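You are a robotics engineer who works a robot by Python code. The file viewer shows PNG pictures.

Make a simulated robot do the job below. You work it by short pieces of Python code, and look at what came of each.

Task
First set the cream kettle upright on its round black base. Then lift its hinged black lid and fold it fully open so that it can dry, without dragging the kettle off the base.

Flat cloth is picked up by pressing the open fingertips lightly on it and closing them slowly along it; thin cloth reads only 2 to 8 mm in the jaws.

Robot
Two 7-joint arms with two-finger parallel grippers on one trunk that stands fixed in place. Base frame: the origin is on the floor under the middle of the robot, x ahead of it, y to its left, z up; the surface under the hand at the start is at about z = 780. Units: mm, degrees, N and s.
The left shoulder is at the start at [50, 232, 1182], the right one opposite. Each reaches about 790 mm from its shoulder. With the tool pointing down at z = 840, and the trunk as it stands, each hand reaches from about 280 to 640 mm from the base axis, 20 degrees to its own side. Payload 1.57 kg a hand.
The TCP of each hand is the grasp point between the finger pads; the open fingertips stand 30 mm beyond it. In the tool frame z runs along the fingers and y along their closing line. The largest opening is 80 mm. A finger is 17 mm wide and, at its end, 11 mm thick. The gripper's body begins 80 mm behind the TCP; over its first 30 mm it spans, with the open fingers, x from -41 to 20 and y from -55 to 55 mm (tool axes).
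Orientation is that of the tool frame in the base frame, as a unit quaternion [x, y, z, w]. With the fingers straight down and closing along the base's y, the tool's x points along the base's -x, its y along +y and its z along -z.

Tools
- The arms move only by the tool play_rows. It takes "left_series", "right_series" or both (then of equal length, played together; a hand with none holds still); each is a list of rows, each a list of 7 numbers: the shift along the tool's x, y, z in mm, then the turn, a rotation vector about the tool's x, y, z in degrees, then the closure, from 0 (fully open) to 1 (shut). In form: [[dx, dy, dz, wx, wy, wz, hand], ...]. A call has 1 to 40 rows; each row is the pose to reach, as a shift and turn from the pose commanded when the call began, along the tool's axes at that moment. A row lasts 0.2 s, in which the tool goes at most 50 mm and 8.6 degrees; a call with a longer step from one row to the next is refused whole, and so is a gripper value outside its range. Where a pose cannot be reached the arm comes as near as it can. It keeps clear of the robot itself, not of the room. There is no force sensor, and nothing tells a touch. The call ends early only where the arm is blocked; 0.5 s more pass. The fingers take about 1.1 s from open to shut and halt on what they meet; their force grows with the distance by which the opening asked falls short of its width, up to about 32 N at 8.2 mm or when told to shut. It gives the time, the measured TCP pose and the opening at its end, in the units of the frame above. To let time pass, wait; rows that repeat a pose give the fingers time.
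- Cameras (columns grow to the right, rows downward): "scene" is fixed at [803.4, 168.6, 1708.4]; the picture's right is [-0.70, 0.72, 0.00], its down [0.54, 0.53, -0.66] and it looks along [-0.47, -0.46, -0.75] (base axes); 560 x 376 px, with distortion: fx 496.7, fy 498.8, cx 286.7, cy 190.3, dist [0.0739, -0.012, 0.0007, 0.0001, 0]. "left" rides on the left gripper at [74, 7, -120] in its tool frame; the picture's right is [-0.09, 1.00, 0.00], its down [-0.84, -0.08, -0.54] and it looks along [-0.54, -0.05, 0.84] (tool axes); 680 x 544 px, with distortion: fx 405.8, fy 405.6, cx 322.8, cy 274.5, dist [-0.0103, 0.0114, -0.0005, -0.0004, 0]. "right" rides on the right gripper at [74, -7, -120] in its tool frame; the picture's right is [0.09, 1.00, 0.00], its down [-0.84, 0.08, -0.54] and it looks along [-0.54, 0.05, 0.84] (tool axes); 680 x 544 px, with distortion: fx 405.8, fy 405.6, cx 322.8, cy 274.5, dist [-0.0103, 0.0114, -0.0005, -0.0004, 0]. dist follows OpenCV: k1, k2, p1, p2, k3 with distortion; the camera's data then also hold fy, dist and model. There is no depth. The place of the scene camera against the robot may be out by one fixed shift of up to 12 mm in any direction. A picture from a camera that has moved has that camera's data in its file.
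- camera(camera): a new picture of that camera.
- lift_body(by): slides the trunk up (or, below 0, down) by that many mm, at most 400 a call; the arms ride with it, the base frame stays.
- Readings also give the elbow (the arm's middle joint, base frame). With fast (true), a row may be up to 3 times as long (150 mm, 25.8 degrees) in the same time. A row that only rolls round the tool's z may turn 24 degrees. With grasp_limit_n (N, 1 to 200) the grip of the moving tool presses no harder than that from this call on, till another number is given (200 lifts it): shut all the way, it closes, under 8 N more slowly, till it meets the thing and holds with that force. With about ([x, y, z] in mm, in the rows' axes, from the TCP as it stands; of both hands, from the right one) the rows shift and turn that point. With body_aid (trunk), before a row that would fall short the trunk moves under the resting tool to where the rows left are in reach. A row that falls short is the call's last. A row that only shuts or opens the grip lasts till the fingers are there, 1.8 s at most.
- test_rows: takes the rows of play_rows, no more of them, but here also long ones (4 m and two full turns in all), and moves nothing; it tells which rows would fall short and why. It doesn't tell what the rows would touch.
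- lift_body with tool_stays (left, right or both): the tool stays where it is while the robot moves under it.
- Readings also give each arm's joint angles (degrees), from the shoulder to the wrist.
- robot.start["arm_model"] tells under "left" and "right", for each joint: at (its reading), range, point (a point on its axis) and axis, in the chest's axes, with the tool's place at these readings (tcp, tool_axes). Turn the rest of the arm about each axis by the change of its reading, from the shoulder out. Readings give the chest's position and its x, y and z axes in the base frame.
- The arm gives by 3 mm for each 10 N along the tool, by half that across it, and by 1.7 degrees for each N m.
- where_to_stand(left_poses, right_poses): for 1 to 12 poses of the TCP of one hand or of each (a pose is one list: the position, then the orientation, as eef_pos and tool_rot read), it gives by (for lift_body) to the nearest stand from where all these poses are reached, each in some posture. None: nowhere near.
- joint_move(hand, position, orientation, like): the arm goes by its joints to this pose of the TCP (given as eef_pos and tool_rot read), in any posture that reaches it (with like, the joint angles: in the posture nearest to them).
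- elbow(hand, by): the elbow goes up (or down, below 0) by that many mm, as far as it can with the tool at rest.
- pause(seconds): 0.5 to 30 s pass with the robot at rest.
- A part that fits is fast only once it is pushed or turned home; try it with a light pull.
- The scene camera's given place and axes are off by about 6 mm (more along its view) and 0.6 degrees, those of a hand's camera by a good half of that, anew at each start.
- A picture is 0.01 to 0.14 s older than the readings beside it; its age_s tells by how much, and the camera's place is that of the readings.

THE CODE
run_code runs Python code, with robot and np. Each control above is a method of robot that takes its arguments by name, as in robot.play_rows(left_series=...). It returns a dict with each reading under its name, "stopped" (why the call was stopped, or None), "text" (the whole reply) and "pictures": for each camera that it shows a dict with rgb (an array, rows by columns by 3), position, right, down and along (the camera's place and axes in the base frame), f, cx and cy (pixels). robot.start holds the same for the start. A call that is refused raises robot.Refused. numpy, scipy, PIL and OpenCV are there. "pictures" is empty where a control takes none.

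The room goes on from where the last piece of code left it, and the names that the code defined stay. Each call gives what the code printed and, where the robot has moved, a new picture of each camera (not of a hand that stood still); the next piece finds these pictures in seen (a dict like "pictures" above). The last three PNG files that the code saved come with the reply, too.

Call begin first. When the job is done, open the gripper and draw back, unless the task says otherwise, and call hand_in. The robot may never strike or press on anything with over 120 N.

Request:
begin()

```text
The code runs in /workdir/runs/start0.
time: 0.0
left_eef_pos: [342.5, -60.4, 1252.9]
left_tool_rot: [0.0, 1.0, 0.0, 0.0]
left_gripper_width: 80.1
left_joint angles: [120.0, -4.4, -69.6, 69.1, 114.2, -115.2, 84.5]
left_elbow: [300.5, 192.1, 1334.1]
right_eef_pos: [372.4, -390.8, 1220.3]
right_tool_rot: [0.0, 1.0, 0.001, 0.0]
right_gripper_width: 79.7
right_joint angles: [-10.6, 127.9, 27.7, 90.4, 128.1, -101.1, 17.3]
right_elbow: [102.5, -458.1, 1361.9]
trunk travel left (down, up): [-350.0, 93.0]
chest position: [0.8, -0.2, 1182.0]
chest axes: [[1.0, 0.0, 0.0], [0.0, 1.0, 0.0], [0.0, 0.0, 1.0]]
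at 0 s; pictures: scene, right, left
```

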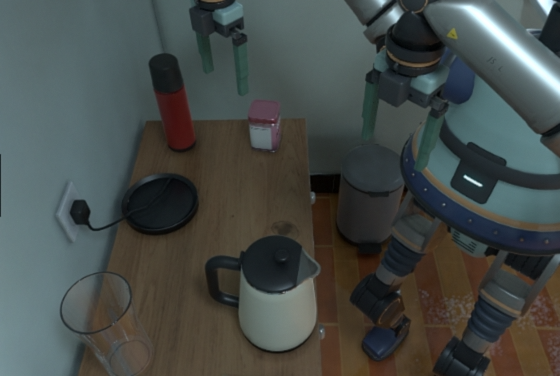

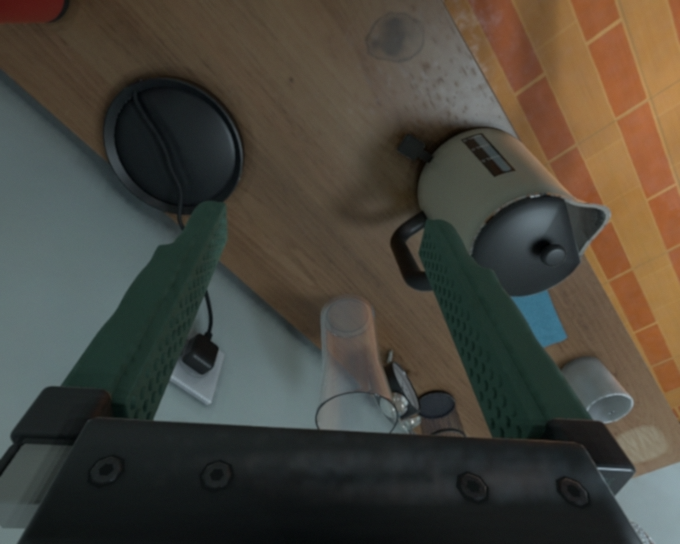

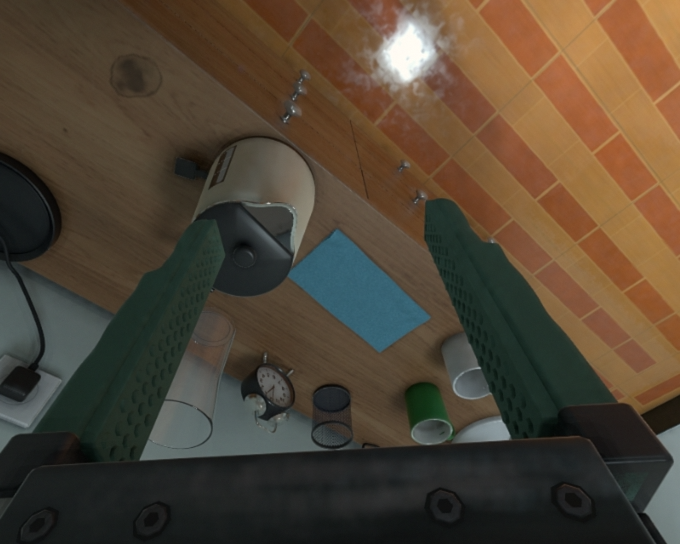

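```python
from PIL import Image
import cv2, json
print(robot.start.keys())
print(robot.start['arm_model'])
P=robot.start['pictures']
for k,v in P.items():
    print(k,{a:(b if a!='rgb' else b.shape) for a,b in v.items()})
def save(p,name,box=None,s=2,gamma=1.0):
    im=p['rgb'] if isinstance(p,dict) else p
    if box is not None: im=im[box[1]:box[3],box[0]:box[2]]
    im=cv2.resize(np.ascontiguousarray(im),None,fx=s,fy=s,interpolation=cv2.INTER_CUBIC)
    if gamma!=1: im=(255*(im/255.)**gamma).astype(np.uint8)
    Image.fromarray(im).save(name)
save(P['scene'],'a.png',(40,40,360,376),3.5,0.7)
save(P['right'],'b.png',(80,40,660,420),2,0.7)
save(P['left'],'c.png',(0,100,400,460),3,0.7)
```

```text
dict_keys(['stopped', 'text', 'time', 'left_eef_pos', 'left_tool_rot', 'left_gripper_width', 'left_joint angles', 'left_elbow', 'right_eef_pos', 'right_tool_rot', 'right_gripper_width', 'right_joint angles', 'right_elbow', 'trunk travel left (down, up)', 'chest position', 'chest axes', 'pictures', 'arm_model'])
{'left': {'at': [119.96, -4.41, -69.65, 69.13, 114.19, -115.17, 84.49], 'range': [[-66.0, 170.0], [-23.0, 147.0], [-147.0, 147.0], [2.0, 144.0], [-164.0, 164.0], [-115.0, 115.0], [-172.0, 172.0]], 'point': [[50.0, 167.7, 0.0], [50.0, 232.1, 0.0], [126.3, 225.3, 44.0], [299.7, 190.8, 152.0], [325.4, 113.8, 198.2], [342.3, -60.8, 280.6], [342.3, -60.8, 225.6]], 'axis': [[0.0, -1.0, 0.0], [-0.4994, 0.0, 0.8663], [-0.8638, 0.0769, -0.498], [0.4451, -0.3468, -0.8256], [-0.0871, 0.9008, -0.4253], [-0.9954, -0.0962, 0.0001], [0.0001, 0.0001, 1.0]], 'slides': [False, False, False, False, False, False, False], 'tcp': [342.3, -60.8, 70.6], 'tool_axes': [[-1.0, -0.0002, 0.0001], [-0.0002, 1.0, -0.0001], [-0.0001, -0.0001, -1.0]]}, 'right': {'at': [-10.63, 127.9, 27.69, 90.42, 128.07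, -101.11, 17.26], 'range': [[-66.0, 170.0], [-23.0, 147.0], [-147.0, 147.0], [2.0, 144.0], [-164.0, 164.0], [-115.0, 115.0], [-172.0, 172.0]], 'point': [[50.0, -167.7, 0.0], [50.0, -232.1, 0.0], [60.0, -301.8, 53.3], [102.1, -458.8, 181.8], [190.0, -447.9, 211.4], [371.6, -391.5, 248.8], [371.6, -391.5, 193.8]], 'axis': [[0.0, -1.0, 0.0], [-0.9829, 0.0, 0.1844], [0.1133, -0.789, 0.6038], [-0.3278, 0.544, 0.7724], [0.9371, 0.2912, 0.1926], [0.2967, -0.955, 0.0001], [0.0001, -0.0001, -1.0]], 'slides': [False, False, False, False, False, False, False], 'tcp': [371.6, -391.5, 38.8], 'tool_axes': [[-1.0, 0.0, -0.0001], [0.0, 1.0, -0.0001], [0.0001, -0.0001, -1.0]]}}
scene {'position': array([ 803.4,  168.6, 1708.4]), 'right': array([-0.6978,  0.7163,  0.    ]), 'down': array([ 0.5394,  0.5255, -0.658 ]), 'along': array([-0.4713, -0.4591, -0.7531]), 'f': 496.7, 'cx': 286.7, 'cy': 190.3, 'fy': 498.8, 'dist': array([ 0.0739, -0.012 ,  0.0007,  0.0001,  0.    ]), 'model': 'radial', 'age_s': 0.093, 'rgb': (376, 560, 3)}
right {'position': array([ 298.5, -397.1, 1340.2]), 'right': array([-9.110e-02,  9.959e-01, -8.000e-04]), 'down': array([0.8369, 0.0769, 0.542 ]), 'along': array([ 0.5398,  0.0487, -0.8404]), 'f': 405.8, 'cx': 322.8, 'cy': 274.5, 'fy': 405.6, 'dist': array([-0.0103,  0.0114, -0.0005, -0.0004,  0.    ]), 'model': 'radial', 'age_s': 0.047, 'rgb': (544, 680, 3)}
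left {'position': array([ 269.1,  -51.8, 1372.5]), 'right': array([0.0932, 0.9957, 0.001 ]), 'down': array([ 0.837 , -0.0789,  0.5415]), 'along': array([ 0.5393, -0.0496, -0.8406]), 'f': 405.8, 'cx': 322.8, 'cy': 274.5, 'fy': 405.6, 'dist': array([-0.0103,  0.0114, -0.0005, -0.0004,  0.    ]), 'model': 'radial', 'age_s': 0.049, 'rgb': (544, 680, 3)}
at 0 s; pictures: a.png, b.png, c.png
```

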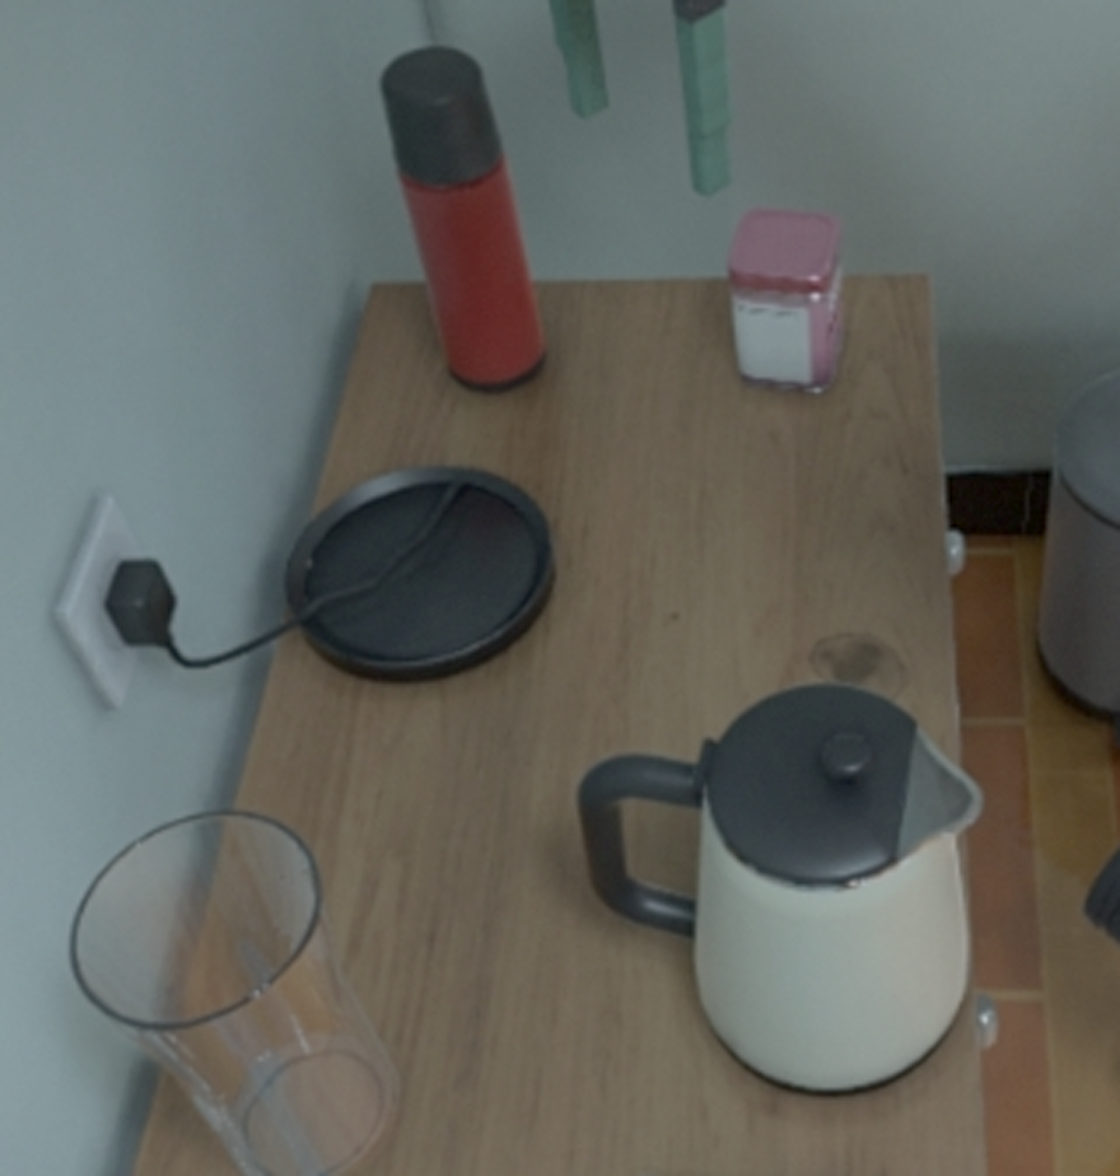

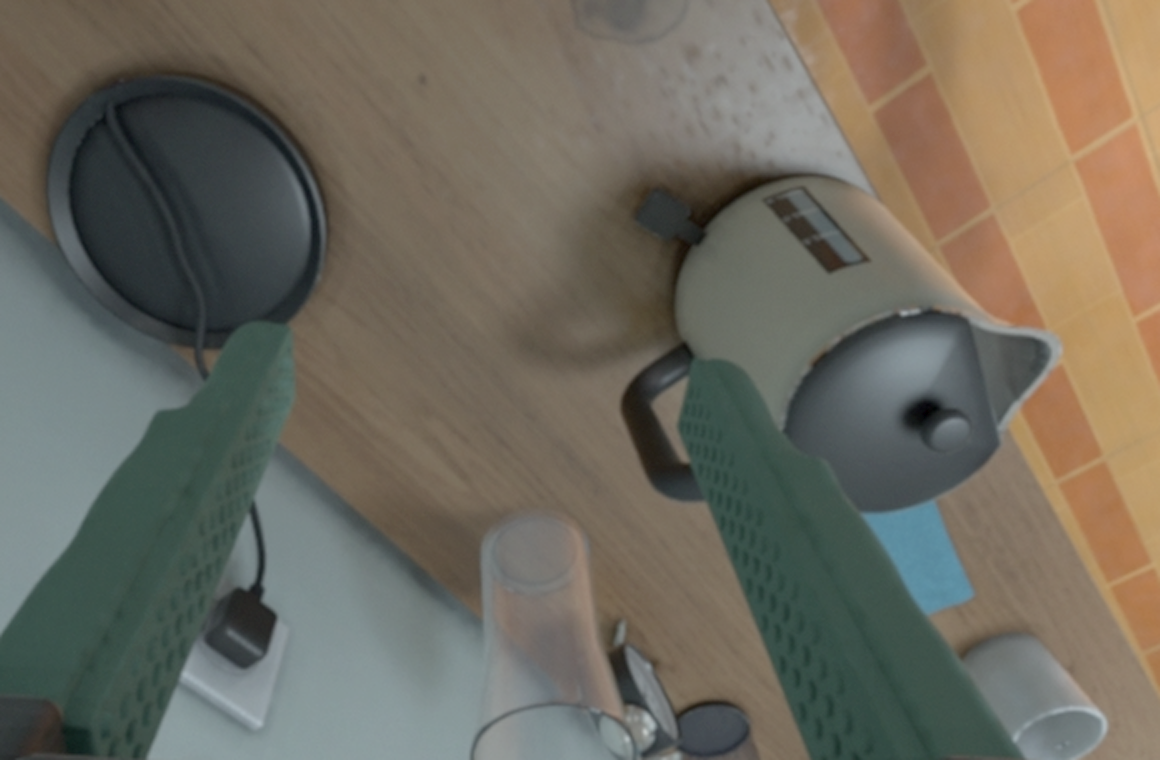

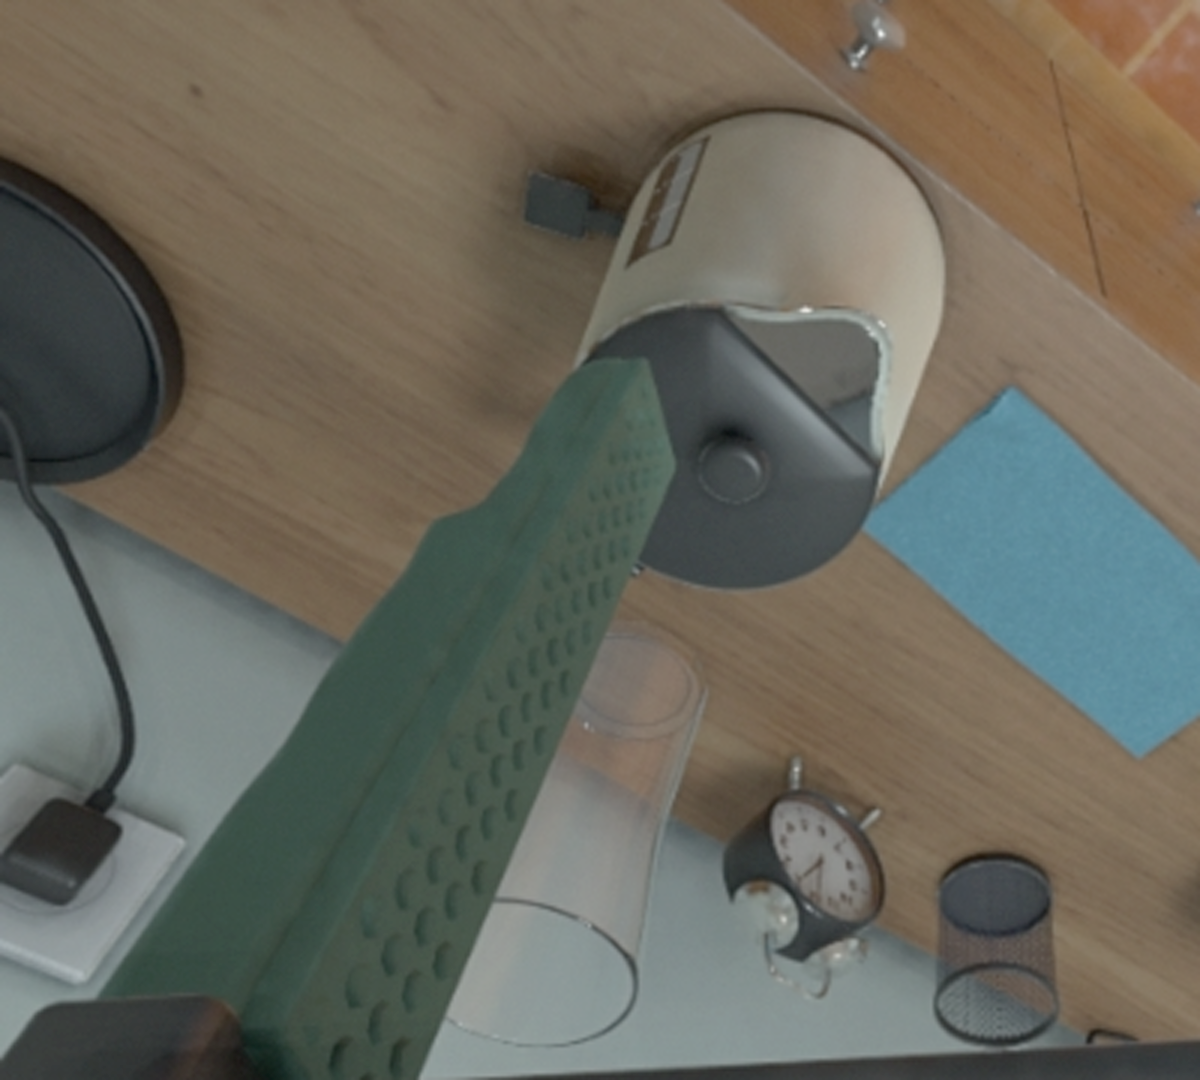

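```python
from scipy.spatial.transform import Rotation as Rot
from scipy.optimize import least_squares
np.set_printoptions(precision=1,suppress=True,linewidth=150)
def Kmat(p): return np.array([[p['f'],0,p['cx']],[0,p.get('fy',p['f']),p['cy']],[0,0,1.]])
def Rc(p):
    M=np.array([p['right'],p['down'],p['along']],float).T
    U,_,Vt=np.linalg.svd(M); return U@Vt
def ray(p,uv):
    x=cv2.undistortPoints(np.array([[uv]],float),Kmat(p),np.array(p['dist'],float))[0,0]
    d=Rc(p)@np.array([x[0],x[1],1]); return np.array(p['position'],float),d/np.linalg.norm(d)
def proj(p,X):
    X=np.atleast_2d(np.array(X,float)); Xc=(X-p['position'])@Rc(p)
    uv,_=cv2.projectPoints(Xc.reshape(-1,1,3),np.zeros(3),np.zeros(3),Kmat(p),np.array(p['dist'],float))
    return uv.reshape(-1,2)
def onz(p,uv,z):
    o,d=ray(p,uv); return o+d*(z-o[2])/d[2]
def tri(*obs):
    A=np.zeros((3,3));b=np.zeros(3);L=[]
    for p,uv in obs:
        o,d=ray(p,uv);M=np.eye(3)-np.outer(d,d);A+=M;b+=M@o;L.append((o,M))
    X=np.linalg.solve(A,b); return X,[round(float(np.linalg.norm(M@(X-o))),1) for o,M in L]
S,Rr,L=P['scene'],P['right'],P['left']
sc=lambda x,y:(40+x/3.5,40+y/3.5)
rr=lambda x,y:(80+x/2,40+y/2)
ll=lambda x,y:(x/3,100+y/3)
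print('knob',tri((S,sc(846,752)),(Rr,rr(949,432)),(L,ll(732,472))))
print('spot',tri((S,sc(673,617)),(Rr,rr(422,79)),(L,ll(196,91))))
print('spout',tri((S,sc(980,800)),(Rr,rr(1058,345)),(L,ll(882,322))))
print('switch',tri((Rr,rr(662,213)),(L,ll(556,205))))
print('plug cord',tri((S,sc(165,640)),(Rr,rr(256,592)),(L,ll(102,800))))
print('cord end',tri((S,sc(460,487)),(Rr,rr(110,107))))
print('base c',tri((S,sc(420,565)),(Rr,rr(187,212))))
print('lid corner1',tri((S,sc(915,728)),(Rr,rr(968,318)),(L,ll(722,308))))
print('lid corner2',tri((S,sc(897,860)),(Rr,rr(1000,440)),(L,ll(876,475))))
for n,uv in dict(c1=sc(372,284),c2=sc(928,275),e=sc(985,1170),w=sc(140,1160),thermos=sc(497,360),jar=sc(790,370),glass=sc(315,1115)).items(): print(n,onz(S,uv,780))
print('glass top',tri((S,sc(197,920)),(L,ll(535,972))))
print('thermos top',onz(S,sc(432,75),1020))
for uv in [sc(640,775),sc(600,800),sc(605,880),sc(690,915),sc(708,770)]: print(onz(S,uv,930),onz(S,uv,850))
```

```text
knob (array([ 473.8, -158.8, 1007.2]), [5.3, 2.2, 5.7])
spot (array([ 372.4, -429.9,  780.5]), [2.5, 1.1, 3.4])
spout (array([ 435.3, -104.7,  979.5]), [6.3, 2.4, 7.6])
switch (array([ 437.4, -267. ,  795.1]), [1.1, 1.1])
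plug cord (array([ 653.7, -507.4,  952.7]), [2.3, 3.1, 3.5])
cord end (array([ 403.6, -623.2,  790.9]), [0.9, 0.9])
base c (array([ 465.9, -583.3,  790.8]), [0.3, 0.3])
lid corner1 (array([ 425.7, -156.7,  980.1]), [5.6, 1.1, 5.4])
lid corner2 (array([ 489.9, -111.9,  984. ]), [3.9, 4.3, 6.3])
c1 [ 313.3 -858.2  780. ]
c2 [  -6.7 -547.6  780. ]
e [501.7 -35.  780. ]
w [ 808.  -362.2  780. ]
thermos [ 298.2 -717.7  780. ]
jar [ 148.1 -548.6  780. ]
glass [ 731.5 -316.   780. ]
glass top (array([ 735.5, -303.5, 1008.2]), [4.3, 4.3])
thermos top [ 287.8 -738.3 1020. ]
[ 522.8 -269.3  930. ] [ 494.  -314.3  850. ]
[ 547.3 -272.6  930. ] [ 521.  -317.9  850. ]
[ 575.6 -234.8  930. ] [ 552.2 -276.3  850. ]
[ 558.9 -189.7  930. ] [ 533.7 -226.5  850. ]
[ 495.8 -245.8  930. ] [ 464.2 -288.4  850. ]
at 0 s; pictures: none, as the robot has not moved
```

```python
print('side wall foot',onz(S,sc(950,538),0),onz(S,sc(1045,535),0))
nW=np.array([0.708,-0.706,0]); tW=np.array([0.706,0.708,0])
for q in [onz(S,sc(950,538),0),onz(S,sc(1045,535),0)]: print(q@tW,q@nW)
print('socket corners',tri((S,sc(115,708)),(Rr,rr(288,624)),(L,ll(186,843))), tri((S,sc(55,610)),(Rr,rr(260,727)),(L,ll(82,980))))
state={'r':robot.start}
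def upd(r):
    state['r']=r; return r
def pose(h):
    r=state['r']; return np.array(r[h+'_eef_pos'],float),Rot.from_quat(r[h+'_tool_rot'])
def down(yaw=0,pitch=0,roll=0):
    # yaw about base z of the start orientation; pitch>0 points fingers forward (along yaw dir)
    return Rot.from_euler('z',yaw,degrees=True)*Rot.from_euler('y',-pitch,degrees=True)*Rot.from_euler('x',roll,degrees=True)*Rot.from_quat([0,1,0,0])
cmd={h:pose(h) for h in('left','right')}
grip={'left':0.,'right':0.}
def rows_for(h,wps,g=None,base=None):
    p0,R0=base or cmd[h]; rows=[]
    for i,(p,R) in enumerate(wps):
        gg=grip[h] if g is None else (g[i] if hasattr(g,'__len__') else g)
        rows.append([*map(float,R0.inv().apply(np.array(p)-p0)),*map(float,(R0.inv()*R).as_rotvec(degrees=True)),float(gg)])
    return rows
def interp(a,b,step=30,rstep=6,smooth=True,nmin=1):
    (p0,R0),(p1,R1)=a,b; p1=np.array(p1,float); rv=(R0.inv()*R1).as_rotvec()
    k=1.3 if smooth else 1
    n=int(max(nmin,np.ceil(k*np.linalg.norm(p1-p0)/step),np.ceil(k*np.degrees(np.linalg.norm(rv))/rstep)))
    out=[]
    for i in range(1,n+1):
        s=i/n
        if smooth: s=0.4*s+0.6*(3*s*s-2*s**3)
        out.append((p0+(p1-p0)*s,R0*Rot.from_rotvec(rv*s)))
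    return out
def show(r,h):
    print('t',r['time'],'stopped',r['stopped'],h,'pos',r[h+'_eef_pos'],'w',r[h+'_gripper_width'],'elbow',r[h+'_elbow'],'J',r[h+'_joint angles'])
    p,R=pose(h); print('   err',p-cmd[h][0],(R*cmd[h][1].inv()).as_rotvec(degrees=True),'chest',r.get('chest position'))
def play(h,wps,g=None,**kw):
    for i in range(0,len(wps),40):
        w=wps[i:i+40]
        rows=rows_for(h,w,g)
        r=upd(robot.play_rows(**{h+'_series':rows},**kw))
        grip[h]=rows[-1][6]
        cmd[h]=(np.array(w[-1][0],float),w[-1][1])
        if r['stopped']:
            show(r,h); print(r['text']); cmd[h]=pose(h); return r
    show(r,h); return r
def go(h,p,R=None,step=30,rstep=6,g=None,**kw):
    R=R if R is not None else cmd[h][1]
    return play(h,interp(cmd[h],(p,R),step,rstep),g,**kw)
def test(h,targets):
    a=cmd[h];w=[]
    for t in targets:
        w+=interp(a,t,60,12,False); a=(np.array(t[0],float),t[1])
    r=robot.test_rows(**{h+'_series':rows_for(h,w[:40])}); print(len(w),r['text']); return r
def pic(c):
    return robot.camera(camera=c)['pictures'][c]
r=test('right',[((440,-540,1050),down(-45,-10))])
```

```text
side wall foot [-329.4 -778.2    0. ] [-419.3 -693.4    0. ]
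-783.5868442135131 316.19494806317584
-786.947775715206 192.73768610622824
socket corners (array([ 693.8, -491.9,  942.4]), [2.2, 4.6, 6.0]) (array([ 694.8, -492.9, 1025.1]), [2.4, 2.5, 3.6])
4 every row is in reach
at 0 s; pictures: scene
```

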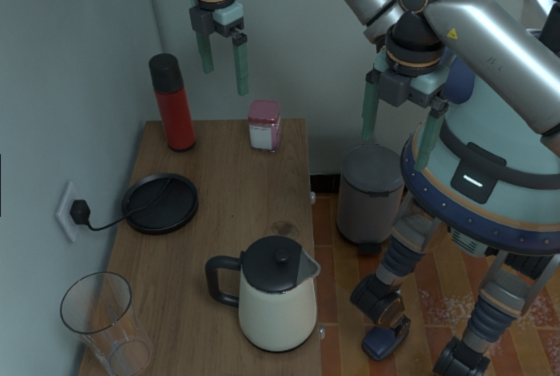

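```python
r=go('right',(440,-550,1010),down(-45,0))
B1=pic('right'); save(B1,'a.png',(160,40,500,340),3.5,0.6)
```

```text
t 2.9 stopped None right pos [438.9, -550.9, 1010.1] w 79.7 elbow [168.7, -480.8, 1284.8] J [-42.5, 120.8, 18.6, 67.2, 122.0, -75.0, 34.4]
   err [-1.1 -0.9  0.1] [-0.3  0.1 -0.3] chest [0.7, -0.1, 1182.0]
at 3 s; pictures: scene, right, a.png
```

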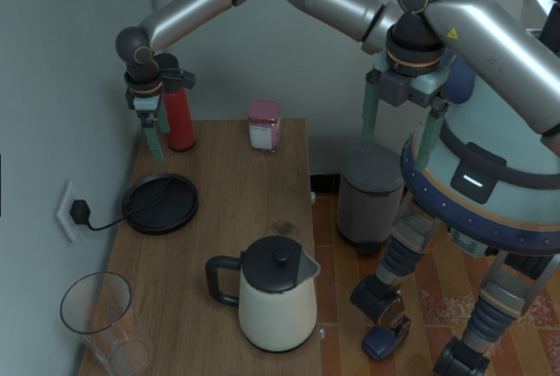

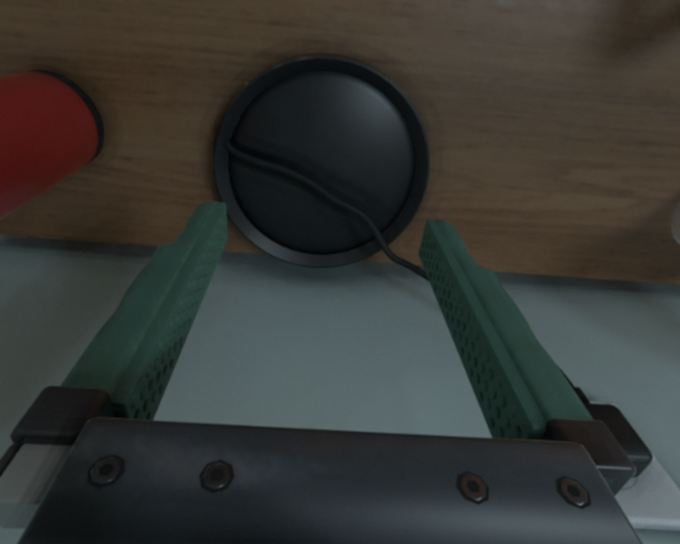

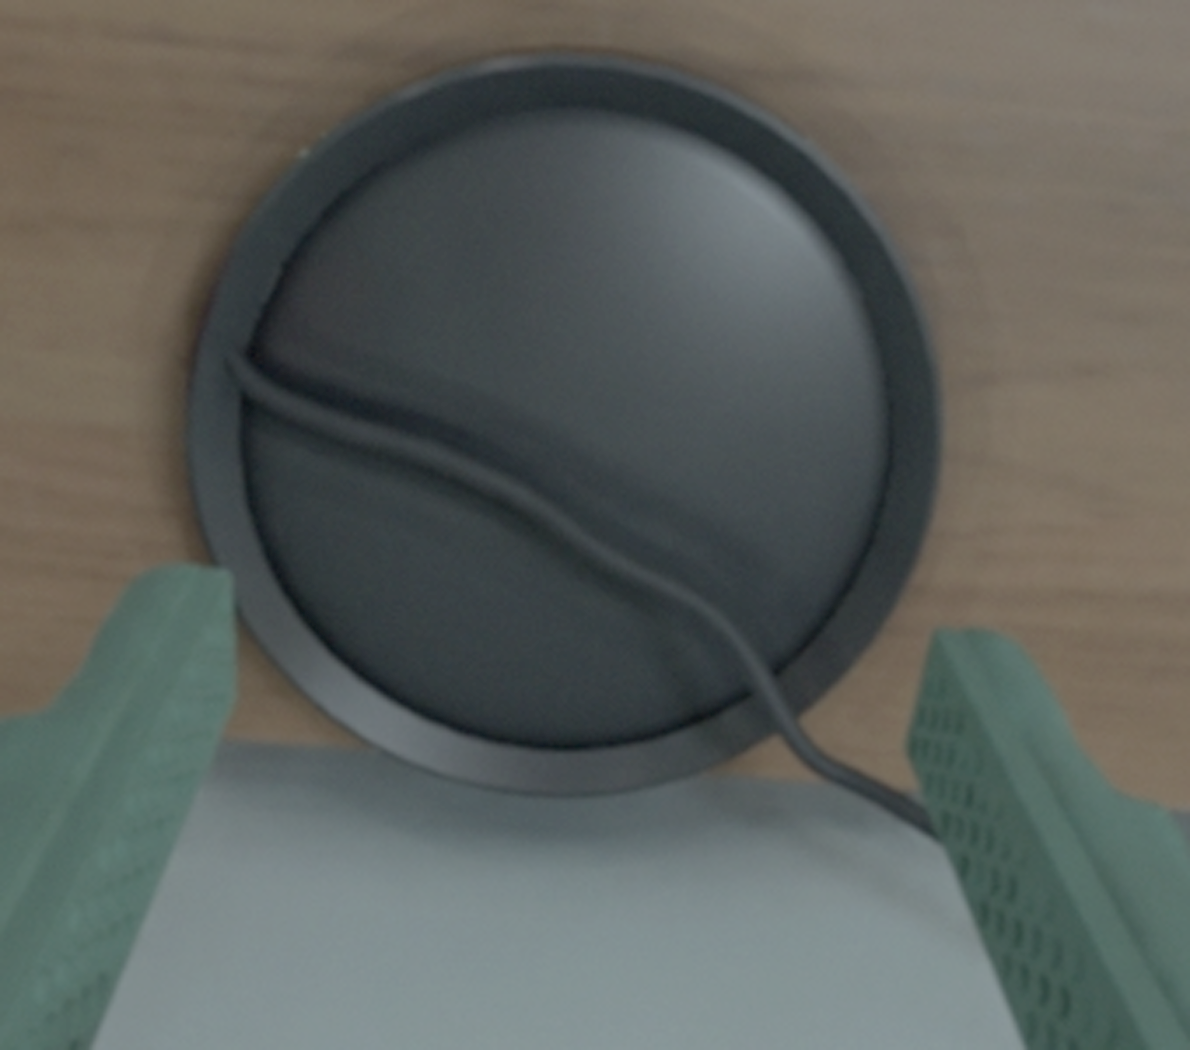

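```python
r=go('right',(430,-520,930),down(-60,15))
B2=pic('right'); save(B2,'a.png',(100,0,560,360),2.5,0.6)
r=go('right',(440,-500,950),down(-105,10))
B3=pic('right'); save(B3,'b.png',(100,0,560,360),2.5,0.6)
```

```text
t 4.4 stopped None right pos [429.6, -521.5, 931.0] w 79.7 elbow [166.2, -478.1, 1292.2] J [-39.0, 122.3, 5.0, 92.4, 100.5, -49.5, 77.3]
   err [-0.4 -1.5  1. ] [-0.3  0.  -0.2] chest [0.9, -0.2, 1181.9]
t 6.8 stopped None right pos [439.0, -500.6, 951.0] w 79.7 elbow [203.0, -454.3, 1302.3] J [-45.8, 130.4, 10.4, 82.6, 117.3, -60.3, 112.3]
   err [-1.  -0.6  1. ] [-0.4 -0.   0.1] chest [0.7, -0.1, 1181.9]
at 7 s; pictures: scene, right, a.png, b.png
```

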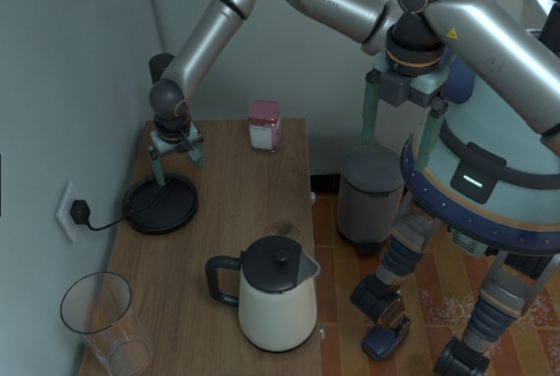

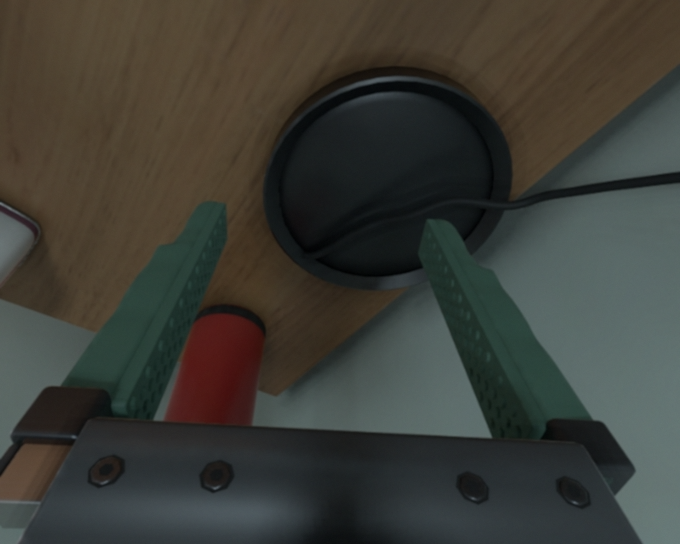

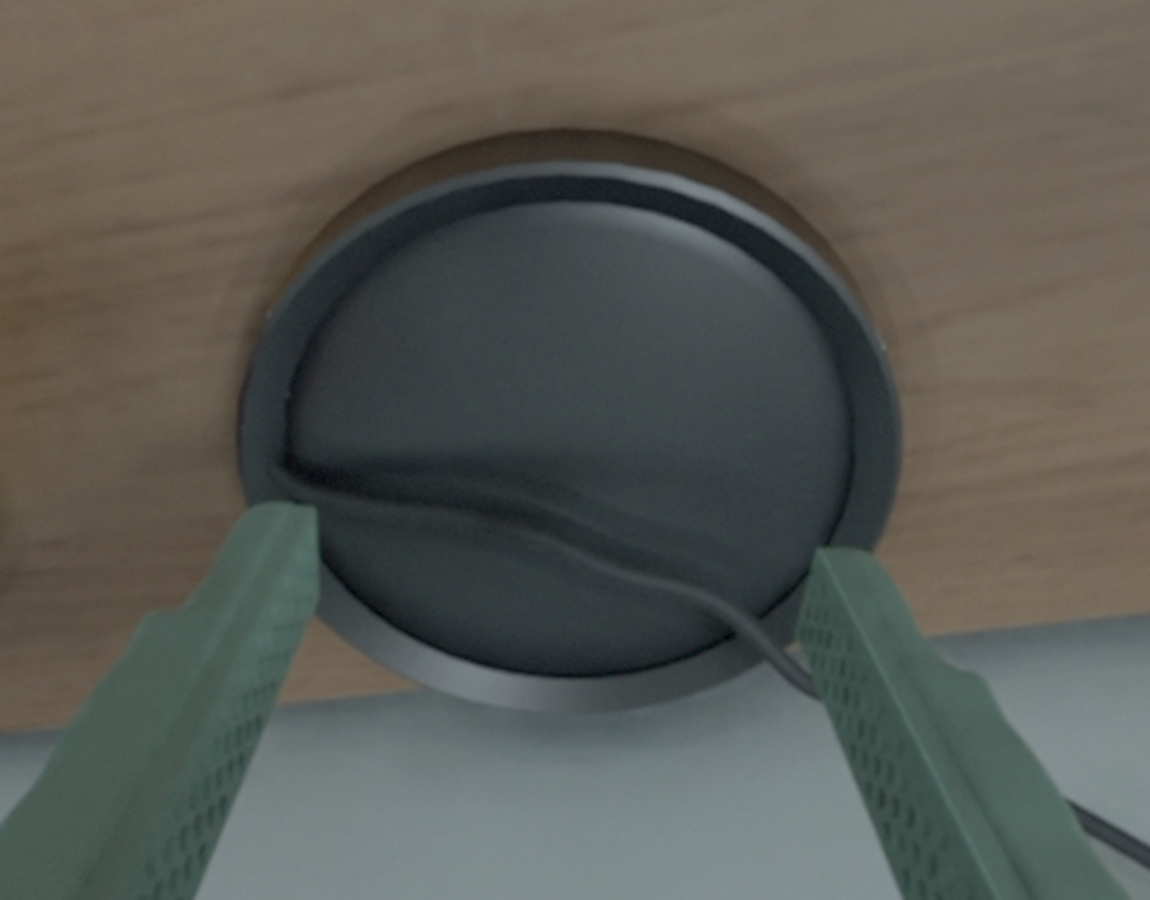

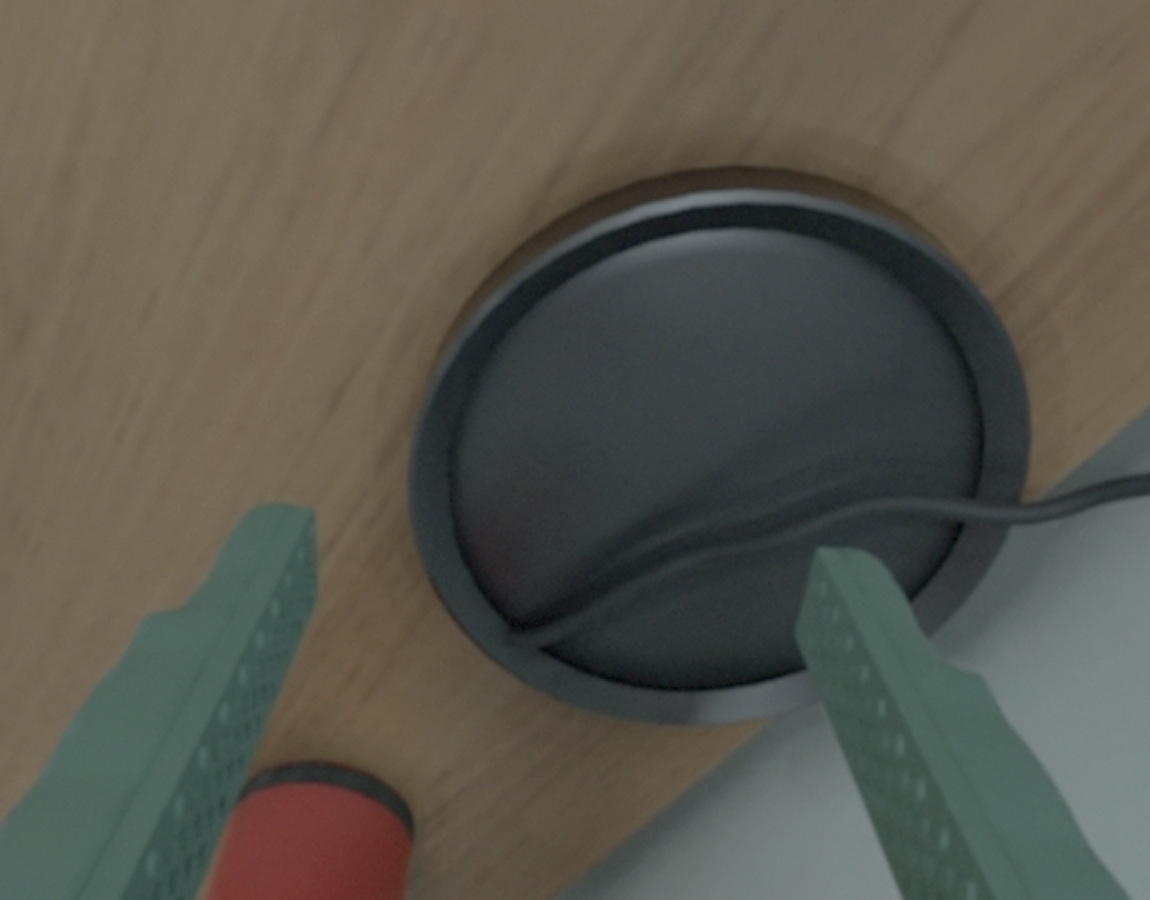

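```python
def cv_(box,s): return lambda x,y:(box[0]+(x+0.5)/s-0.5,box[1]+(y+0.5)/s-0.5)
f1=cv_((160,40),3.5); f2=cv_((100,0),2.5)
def fitcirc(obs,x0):
    def res(x):
        o=[]
        for p,pts in obs:
            for uv in pts:
                q=onz(p,uv,x[2]); o.append(np.hypot(q[0]-x[0],q[1]-x[1])-x[3])
        return o
    s=least_squares(res,x0); return s.x,np.std(s.fun)
inner=[(B1,[f1(*q) for q in [(570,108),(890,420),(570,748),(241,430),(800,200),(340,200),(330,660),(800,655)]]),
       (B2,[f2(*q) for q in [(570,201),(853,440),(570,676),(287,430),(400,632),(780,600),(780,275),(380,260)]]),
       (B3,[f2(*q) for q in [(730,227),(982,440),(690,689),(451,480),(550,650),(930,590),(900,280),(540,300)]])]
outer=[(B1,[f1(*q) for q in [(570,57),(941,420),(570,797),(188,420),(300,688),(850,680)]]),
       (B2,[f2(*q) for q in [(570,163),(901,440),(570,713),(238,430),(400,678),(740,676)]]),
       (B3,[f2(*q) for q in [(740,190),(1030,440),(690,724),(409,480),(520,680),(980,585)]])]
print(fitcirc(inner,[466,-583,795,75])); print(fitcirc(outer,[466,-583,805,85]))
for o in inner: print('  ',[onz(o[0],u,795) for u in o[1][:4]])
c1=[f1(*q) for q in [(235,362),(280,400),(350,428),(430,455),(520,497),(600,552),(680,593),(740,645),(785,720),(820,765),(900,803)]]
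c3=[f2(*q) for q in [(515,637),(570,622),(630,585),(700,555),(780,538),(860,510),(930,506),(1020,514),(1080,497),(1145,483)]]
c3d=np.concatenate([np.linspace(c3[i],c3[i+1],20) for i in range(len(c3)-1)])
for u in c1:
    best=min(((tri((B1,u),(B3,tuple(v)))) for v in c3d),key=lambda t:t[1][0]); print(best)
# counter back edge
print([onz(B1,f1(*q),780)@nW for q in [(240,742),(1180,812)]],[onz(B3,f2(*q),780)@nW for q in [(560,895),(1140,415)]])
```

```text
(array([ 469.7, -579.3,  796.1,   78.4]), np.float64(1.0020786970466227))
(array([ 469.3, -578.7,  804.3,   88.7]), np.float64(1.0464789417474378))
   [array([ 410.8, -527.5,  795. ]), array([ 510.9, -511.8,  795. ]), array([ 531.4, -628.3,  795. ]), array([ 413.6, -632.5,  795. ])]
   [array([ 424.1, -516.1,  795. ]), array([ 521.9, -522.7,  795. ]), array([ 515.3, -643.8,  795. ]), array([ 397.2, -609.7,  795. ])]
   [array([ 479.4, -501.7,  795. ]), array([ 546.9, -572.3,  795. ]), array([ 456.6, -656.9,  795. ]), array([ 393.9, -560.7,  795. ])]
(array([ 401.4, -620.3,  799. ]), [0.0, 0.0])
(array([ 414.3, -619.2,  797.5]), [0.1, 0.1])
(array([ 428.9, -609.6,  802.4]), [0.1, 0.1])
(array([ 444.7, -598.4,  806.5]), [0.2, 0.2])
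(array([ 465.2, -588.1,  810.4]), [0.2, 0.2])
(array([ 485.2, -580.4,  818.2]), [0.1, 0.1])
(array([ 502.4, -570.6,  825.4]), [0.1, 0.1])
(array([ 519.5, -566.6,  831.3]), [0.0, 0.0])
(array([ 540.2, -569.1,  835.2]), [0.2, 0.2])
(array([ 558.5, -570.7,  831.1]), [0.1, 0.1])
(array([ 569.2, -558.3,  846.3]), [0.9, 0.9])
[np.float64(834.9214145189993), np.float64(833.8417569382921)] [np.float64(833.3698580477721), np.float64(832.6307317186712)]
at 7 s; pictures: none, as the robot has not moved
```

```python
BASE=np.array([469.5,-579.,796.])
Rn=down(-60,15); zt=Rn.apply([0,0,1])
tip=np.array([503,-548,816.])
r=go('right',tip-30*zt+[0,0,50],Rn,g=1.0)
r=go('right',tip-30*zt,Rn,step=15)
C0=pic('right'); S0=pic('scene')
tip2=np.array([512,-574,816.])
r=go('right',tip2-30*zt,Rn,step=6)
C1=pic('right'); S1=pic('scene')
save(np.hstack([C0['rgb'][100:400,170:510],C1['rgb'][100:400,170:510]]),'a.png',None,2,0.55)
save(np.hstack([S0['rgb'][140:260,60:220],S1['rgb'][140:260,60:220]]),'b.png',None,4,0.6)
```

```text
t 9.2 stopped None right pos [498.8, -541.7, 893.6] w 0.1 elbow [234.8, -455.1, 1243.8] J [-65.2, 128.8, 22.6, 67.2, 112.1, -48.9, 64.7]
   err [-0.3 -0.4 -1.4] [-0.1  0.3 -0.2] chest [0.9, -0.2, 1181.9]
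t 10.4 stopped None right pos [497.1, -544.2, 864.7] w 0.1 elbow [268.1, -413.6, 1254.4] J [-67.0, 141.8, 0.6, 65.4, 142.1, -34.2, 52.5]
   err [-2.  -2.9 19.7] [-0.2 -0.2  0.1] chest [0.4, 0.9, 1183.7]
t 11.1 stopped None right pos [497.5, -545.8, 865.0] w 0.1 elbow [268.1, -418.1, 1255.8] J [-67.2, 141.6, 0.9, 64.8, 142.1, -34.7, 52.1]
   err [-10.6  21.5  20. ] [-0.1 -0.   0.1] chest [0.4, 0.7, 1183.7]
at 11 s; pictures: scene, right, a.png, b.png
```

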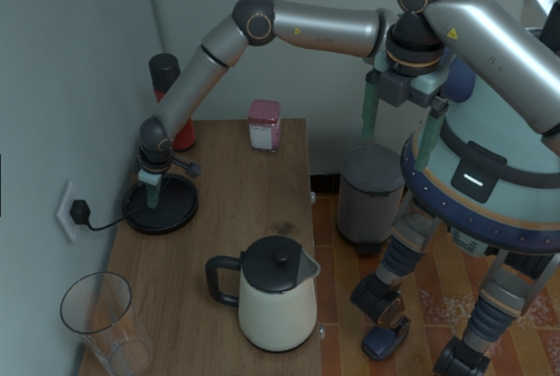

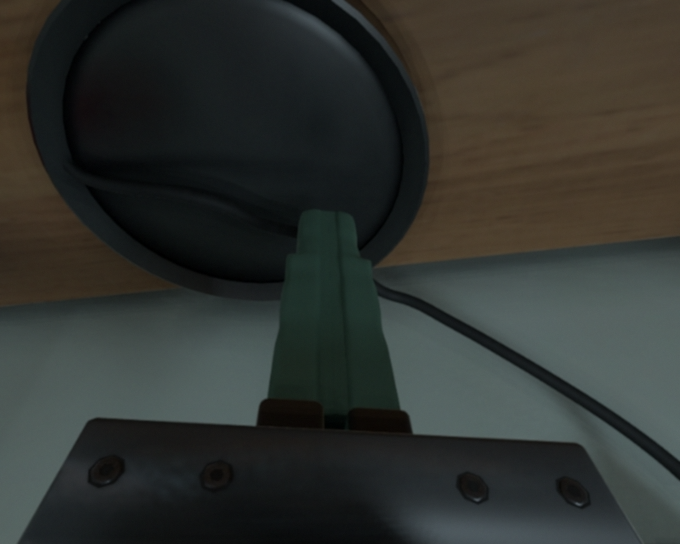

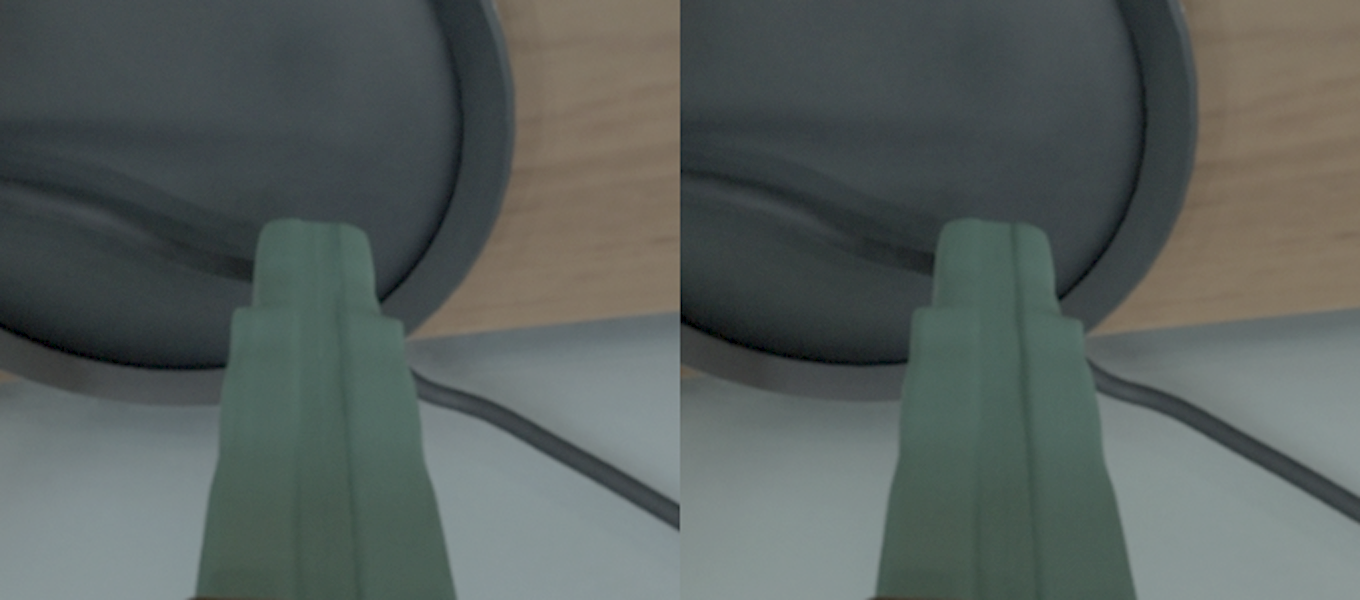

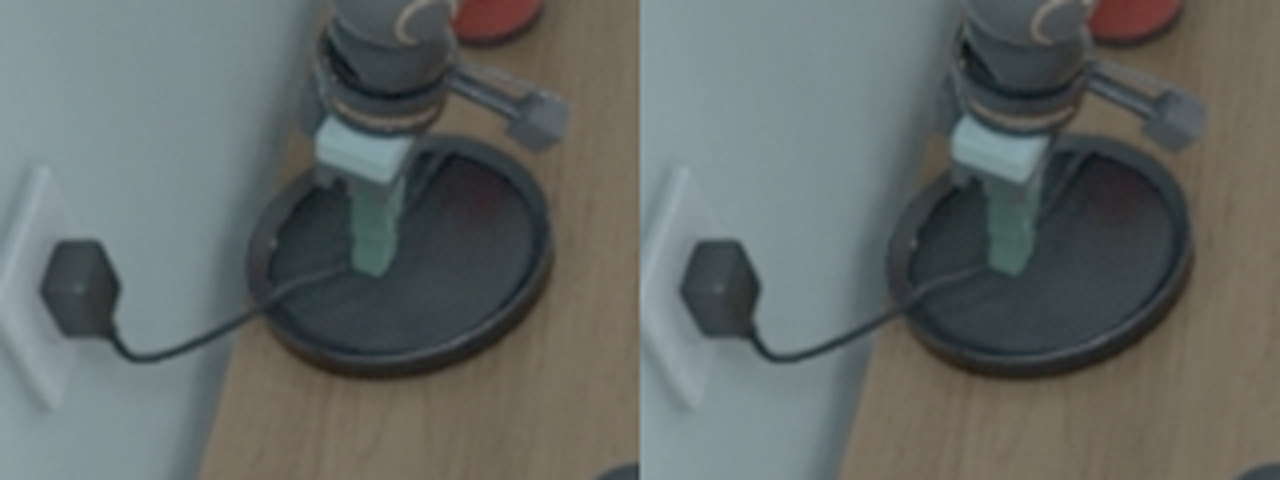

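```python
print(r['text'])
cmd['right']=pose('right')
def play(h,wps,g=None,**kw):
    for i in range(0,len(wps),40):
        w=wps[i:i+40]
        rows=rows_for(h,w,g)
        r=upd(robot.play_rows(**{h+'_series':rows},**kw))
        grip[h]=rows[-1][6]
        cmd[h]=(np.array(w[-1][0],float),w[-1][1])
        extra=[l for l in r['text'].split('\n') if not l.startswith(('time','left_','right_','trunk travel','chest'))]
        if extra: print('EXTRA',extra)
        if r['stopped'] or any('short' in l or 'reach' in l for l in extra):
            show(r,h); cmd[h]=pose(h); raise RuntimeError('fell short / stopped')
    show(r,h); return r
r=go('right',cmd['right'][0]+[-20,20,60])
def pq(p,R): return [*map(float,p),*map(float,R.as_quat())]
print(robot.where_to_stand(right_poses=[pq(tip-30*zt,Rn),pq(tip2-30*zt,Rn)])['text'])
```

```text
time: 11.1
left_eef_pos: [342.5, -60.4, 1252.9]
left_tool_rot: [0.0, 1.0, 0.0, 0.0]
left_gripper_width: 80.1
left_joint angles: [119.6, -4.2, -69.8, 69.7, 114.1, -114.9, 84.7]
left_elbow: [300.8, 193.9, 1332.3]
right_eef_pos: [497.5, -545.8, 865.0]
right_tool_rot: [0.495, 0.859, -0.066, 0.114]
right_gripper_width: 0.1
right_joint angles: [-67.2, 141.6, 0.9, 64.8, 142.1, -34.7, 52.1]
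right_elbow: [268.1, -418.1, 1255.8]
right hand out of reach, approached as far as the arm can: row 2 (row 2: joint 1 at its end (1 is at the shoulder); short by 6.0 mm and 0.0 degrees)
right joints allow a turn about the tool's z of: [120.0, -230.0]
trunk travel left (down, up): [-350.0, 93.0]
chest position: [0.4, 0.7, 1183.7]
chest axes: [[1.0, 0.0, 0.0], [0.0, 1.0, 0.0001], [0.0, -0.0001, 1.0]]
EXTRA ["right joints allow a turn about the tool's z of: [120.0, -240.0]"]
t 12.2 stopped None right pos [477.0, -526.1, 925.8] w 0.1 elbow [227.1, -429.8, 1307.1] J [-50.0, 137.6, 0.1, 79.8, 125.5, -39.5, 64.4]
   err [-0.5 -0.3  0.8] [-0.1 -0.5 -0. ] chest [0.9, 0.7, 1182.7]
by: -100.0
at 12 s; pictures: scene, right
```

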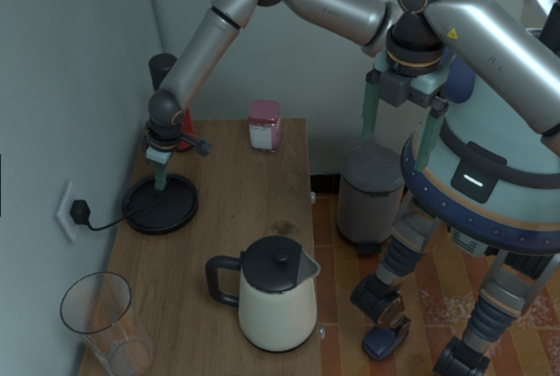

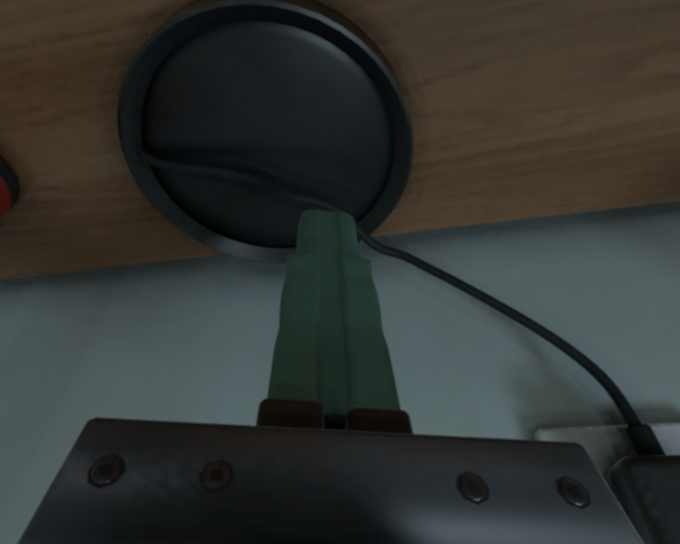

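```python
r=upd(robot.lift_body(by=-100,tool_stays='right')); print(r['text'])
cmd={h:pose(h) for h in('left','right')}
r=test('right',[(tip-30*zt+[0,0,40],Rn),(tip-30*zt,Rn),(tip2-30*zt,Rn)])
```

```text
time: 14.2
left_eef_pos: [342.5, -62.1, 1153.0]
left_tool_rot: [0.0, 1.0, 0.0, 0.0]
left_gripper_width: 80.1
left_joint angles: [119.7, -4.3, -69.8, 69.6, 114.1, -114.9, 84.7]
left_elbow: [295.1, 191.7, 1236.0]
right_eef_pos: [477.0, -525.2, 927.3]
right_tool_rot: [0.495, 0.858, -0.066, 0.118]
right_gripper_width: 0.1
right_joint angles: [-35.6, 138.3, -0.9, 79.8, 127.8, -52.7, 59.7]
right_elbow: [196.8, -428.8, 1250.1]
trunk travel left (down, up): [-250.0, 193.0]
chest position: [-0.2, -0.2, 1085.0]
chest axes: [[1.0, 0.0, 0.0001], [0.0, 1.0, -0.0001], [-0.0001, 0.0001, 1.0]]
3 every row is in reach
at 14 s; pictures: scene, left
```

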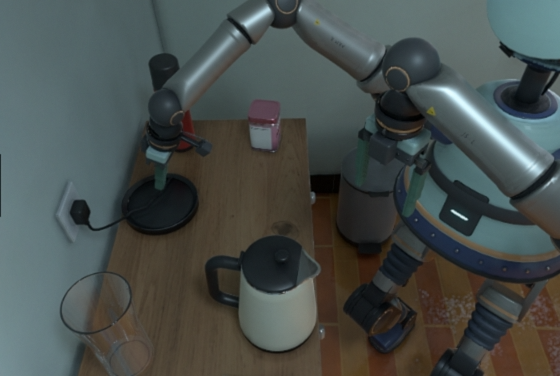

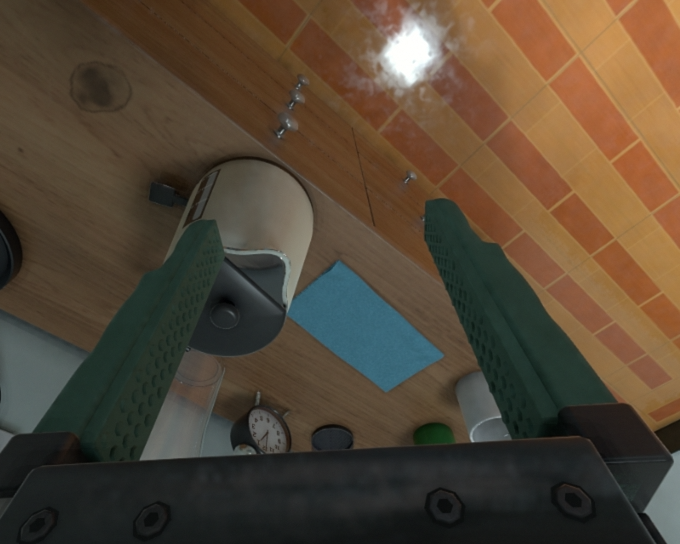

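```python
L2=seen['left']
r=go('right',tip-30*zt+[0,0,40],Rn)
r=go('right',tip-30*zt,Rn,step=15)
C0=pic('right'); S0=pic('scene')
r=go('right',tip2-30*zt,Rn,step=6)
C1=pic('right'); S1=pic('scene')
save(np.hstack([C0['rgb'][50:400,130:510],C1['rgb'][50:400,130:510]]),'a.png',None,1.8,0.55)
save(np.hstack([S0['rgb'][140:260,60:220],S1['rgb'][140:260,60:220]]),'b.png',None,4,0.6)
```

```text
EXTRA ["right joints allow a turn about the tool's z of: [120.0, -230.0]"]
t 15.2 stopped None right pos [497.8, -541.4, 884.8] w 0.1 elbow [216.2, -442.2, 1203.5] J [-47.8, 134.2, 8.8, 70.3, 124.2, -53.9, 58.3]
   err [-1.3 -0.1 -0.2] [0.2 0.1 0.1] chest [0.4, -1.1, 1082.2]
EXTRA ["right joints allow a turn about the tool's z of: [120.0, -240.0]"]
t 16.3 stopped None right pos [497.8, -541.7, 845.3] w 0.1 elbow [229.5, -444.2, 1186.9] J [-53.6, 133.8, 9.9, 70.0, 123.3, -49.2, 59.8]
   err [-1.3 -0.4  0.3] [0.3 0.1 0.2] chest [0.6, -1.2, 1082.2]
EXTRA ["right joints allow a turn about the tool's z of: [130.0, -230.0]"]
t 17.7 stopped None right pos [507.7, -567.2, 843.1] w 0.1 elbow [233.6, -440.9, 1169.5] J [-59.1, 132.7, 14.0, 60.6, 126.0, -52.1, 52.9]
   err [-0.4  0.1 -1.9] [0.2 0.1 0.1] chest [0.5, -1.2, 1082.2]
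at 18 s; pictures: scene, right, a.png, b.png
```

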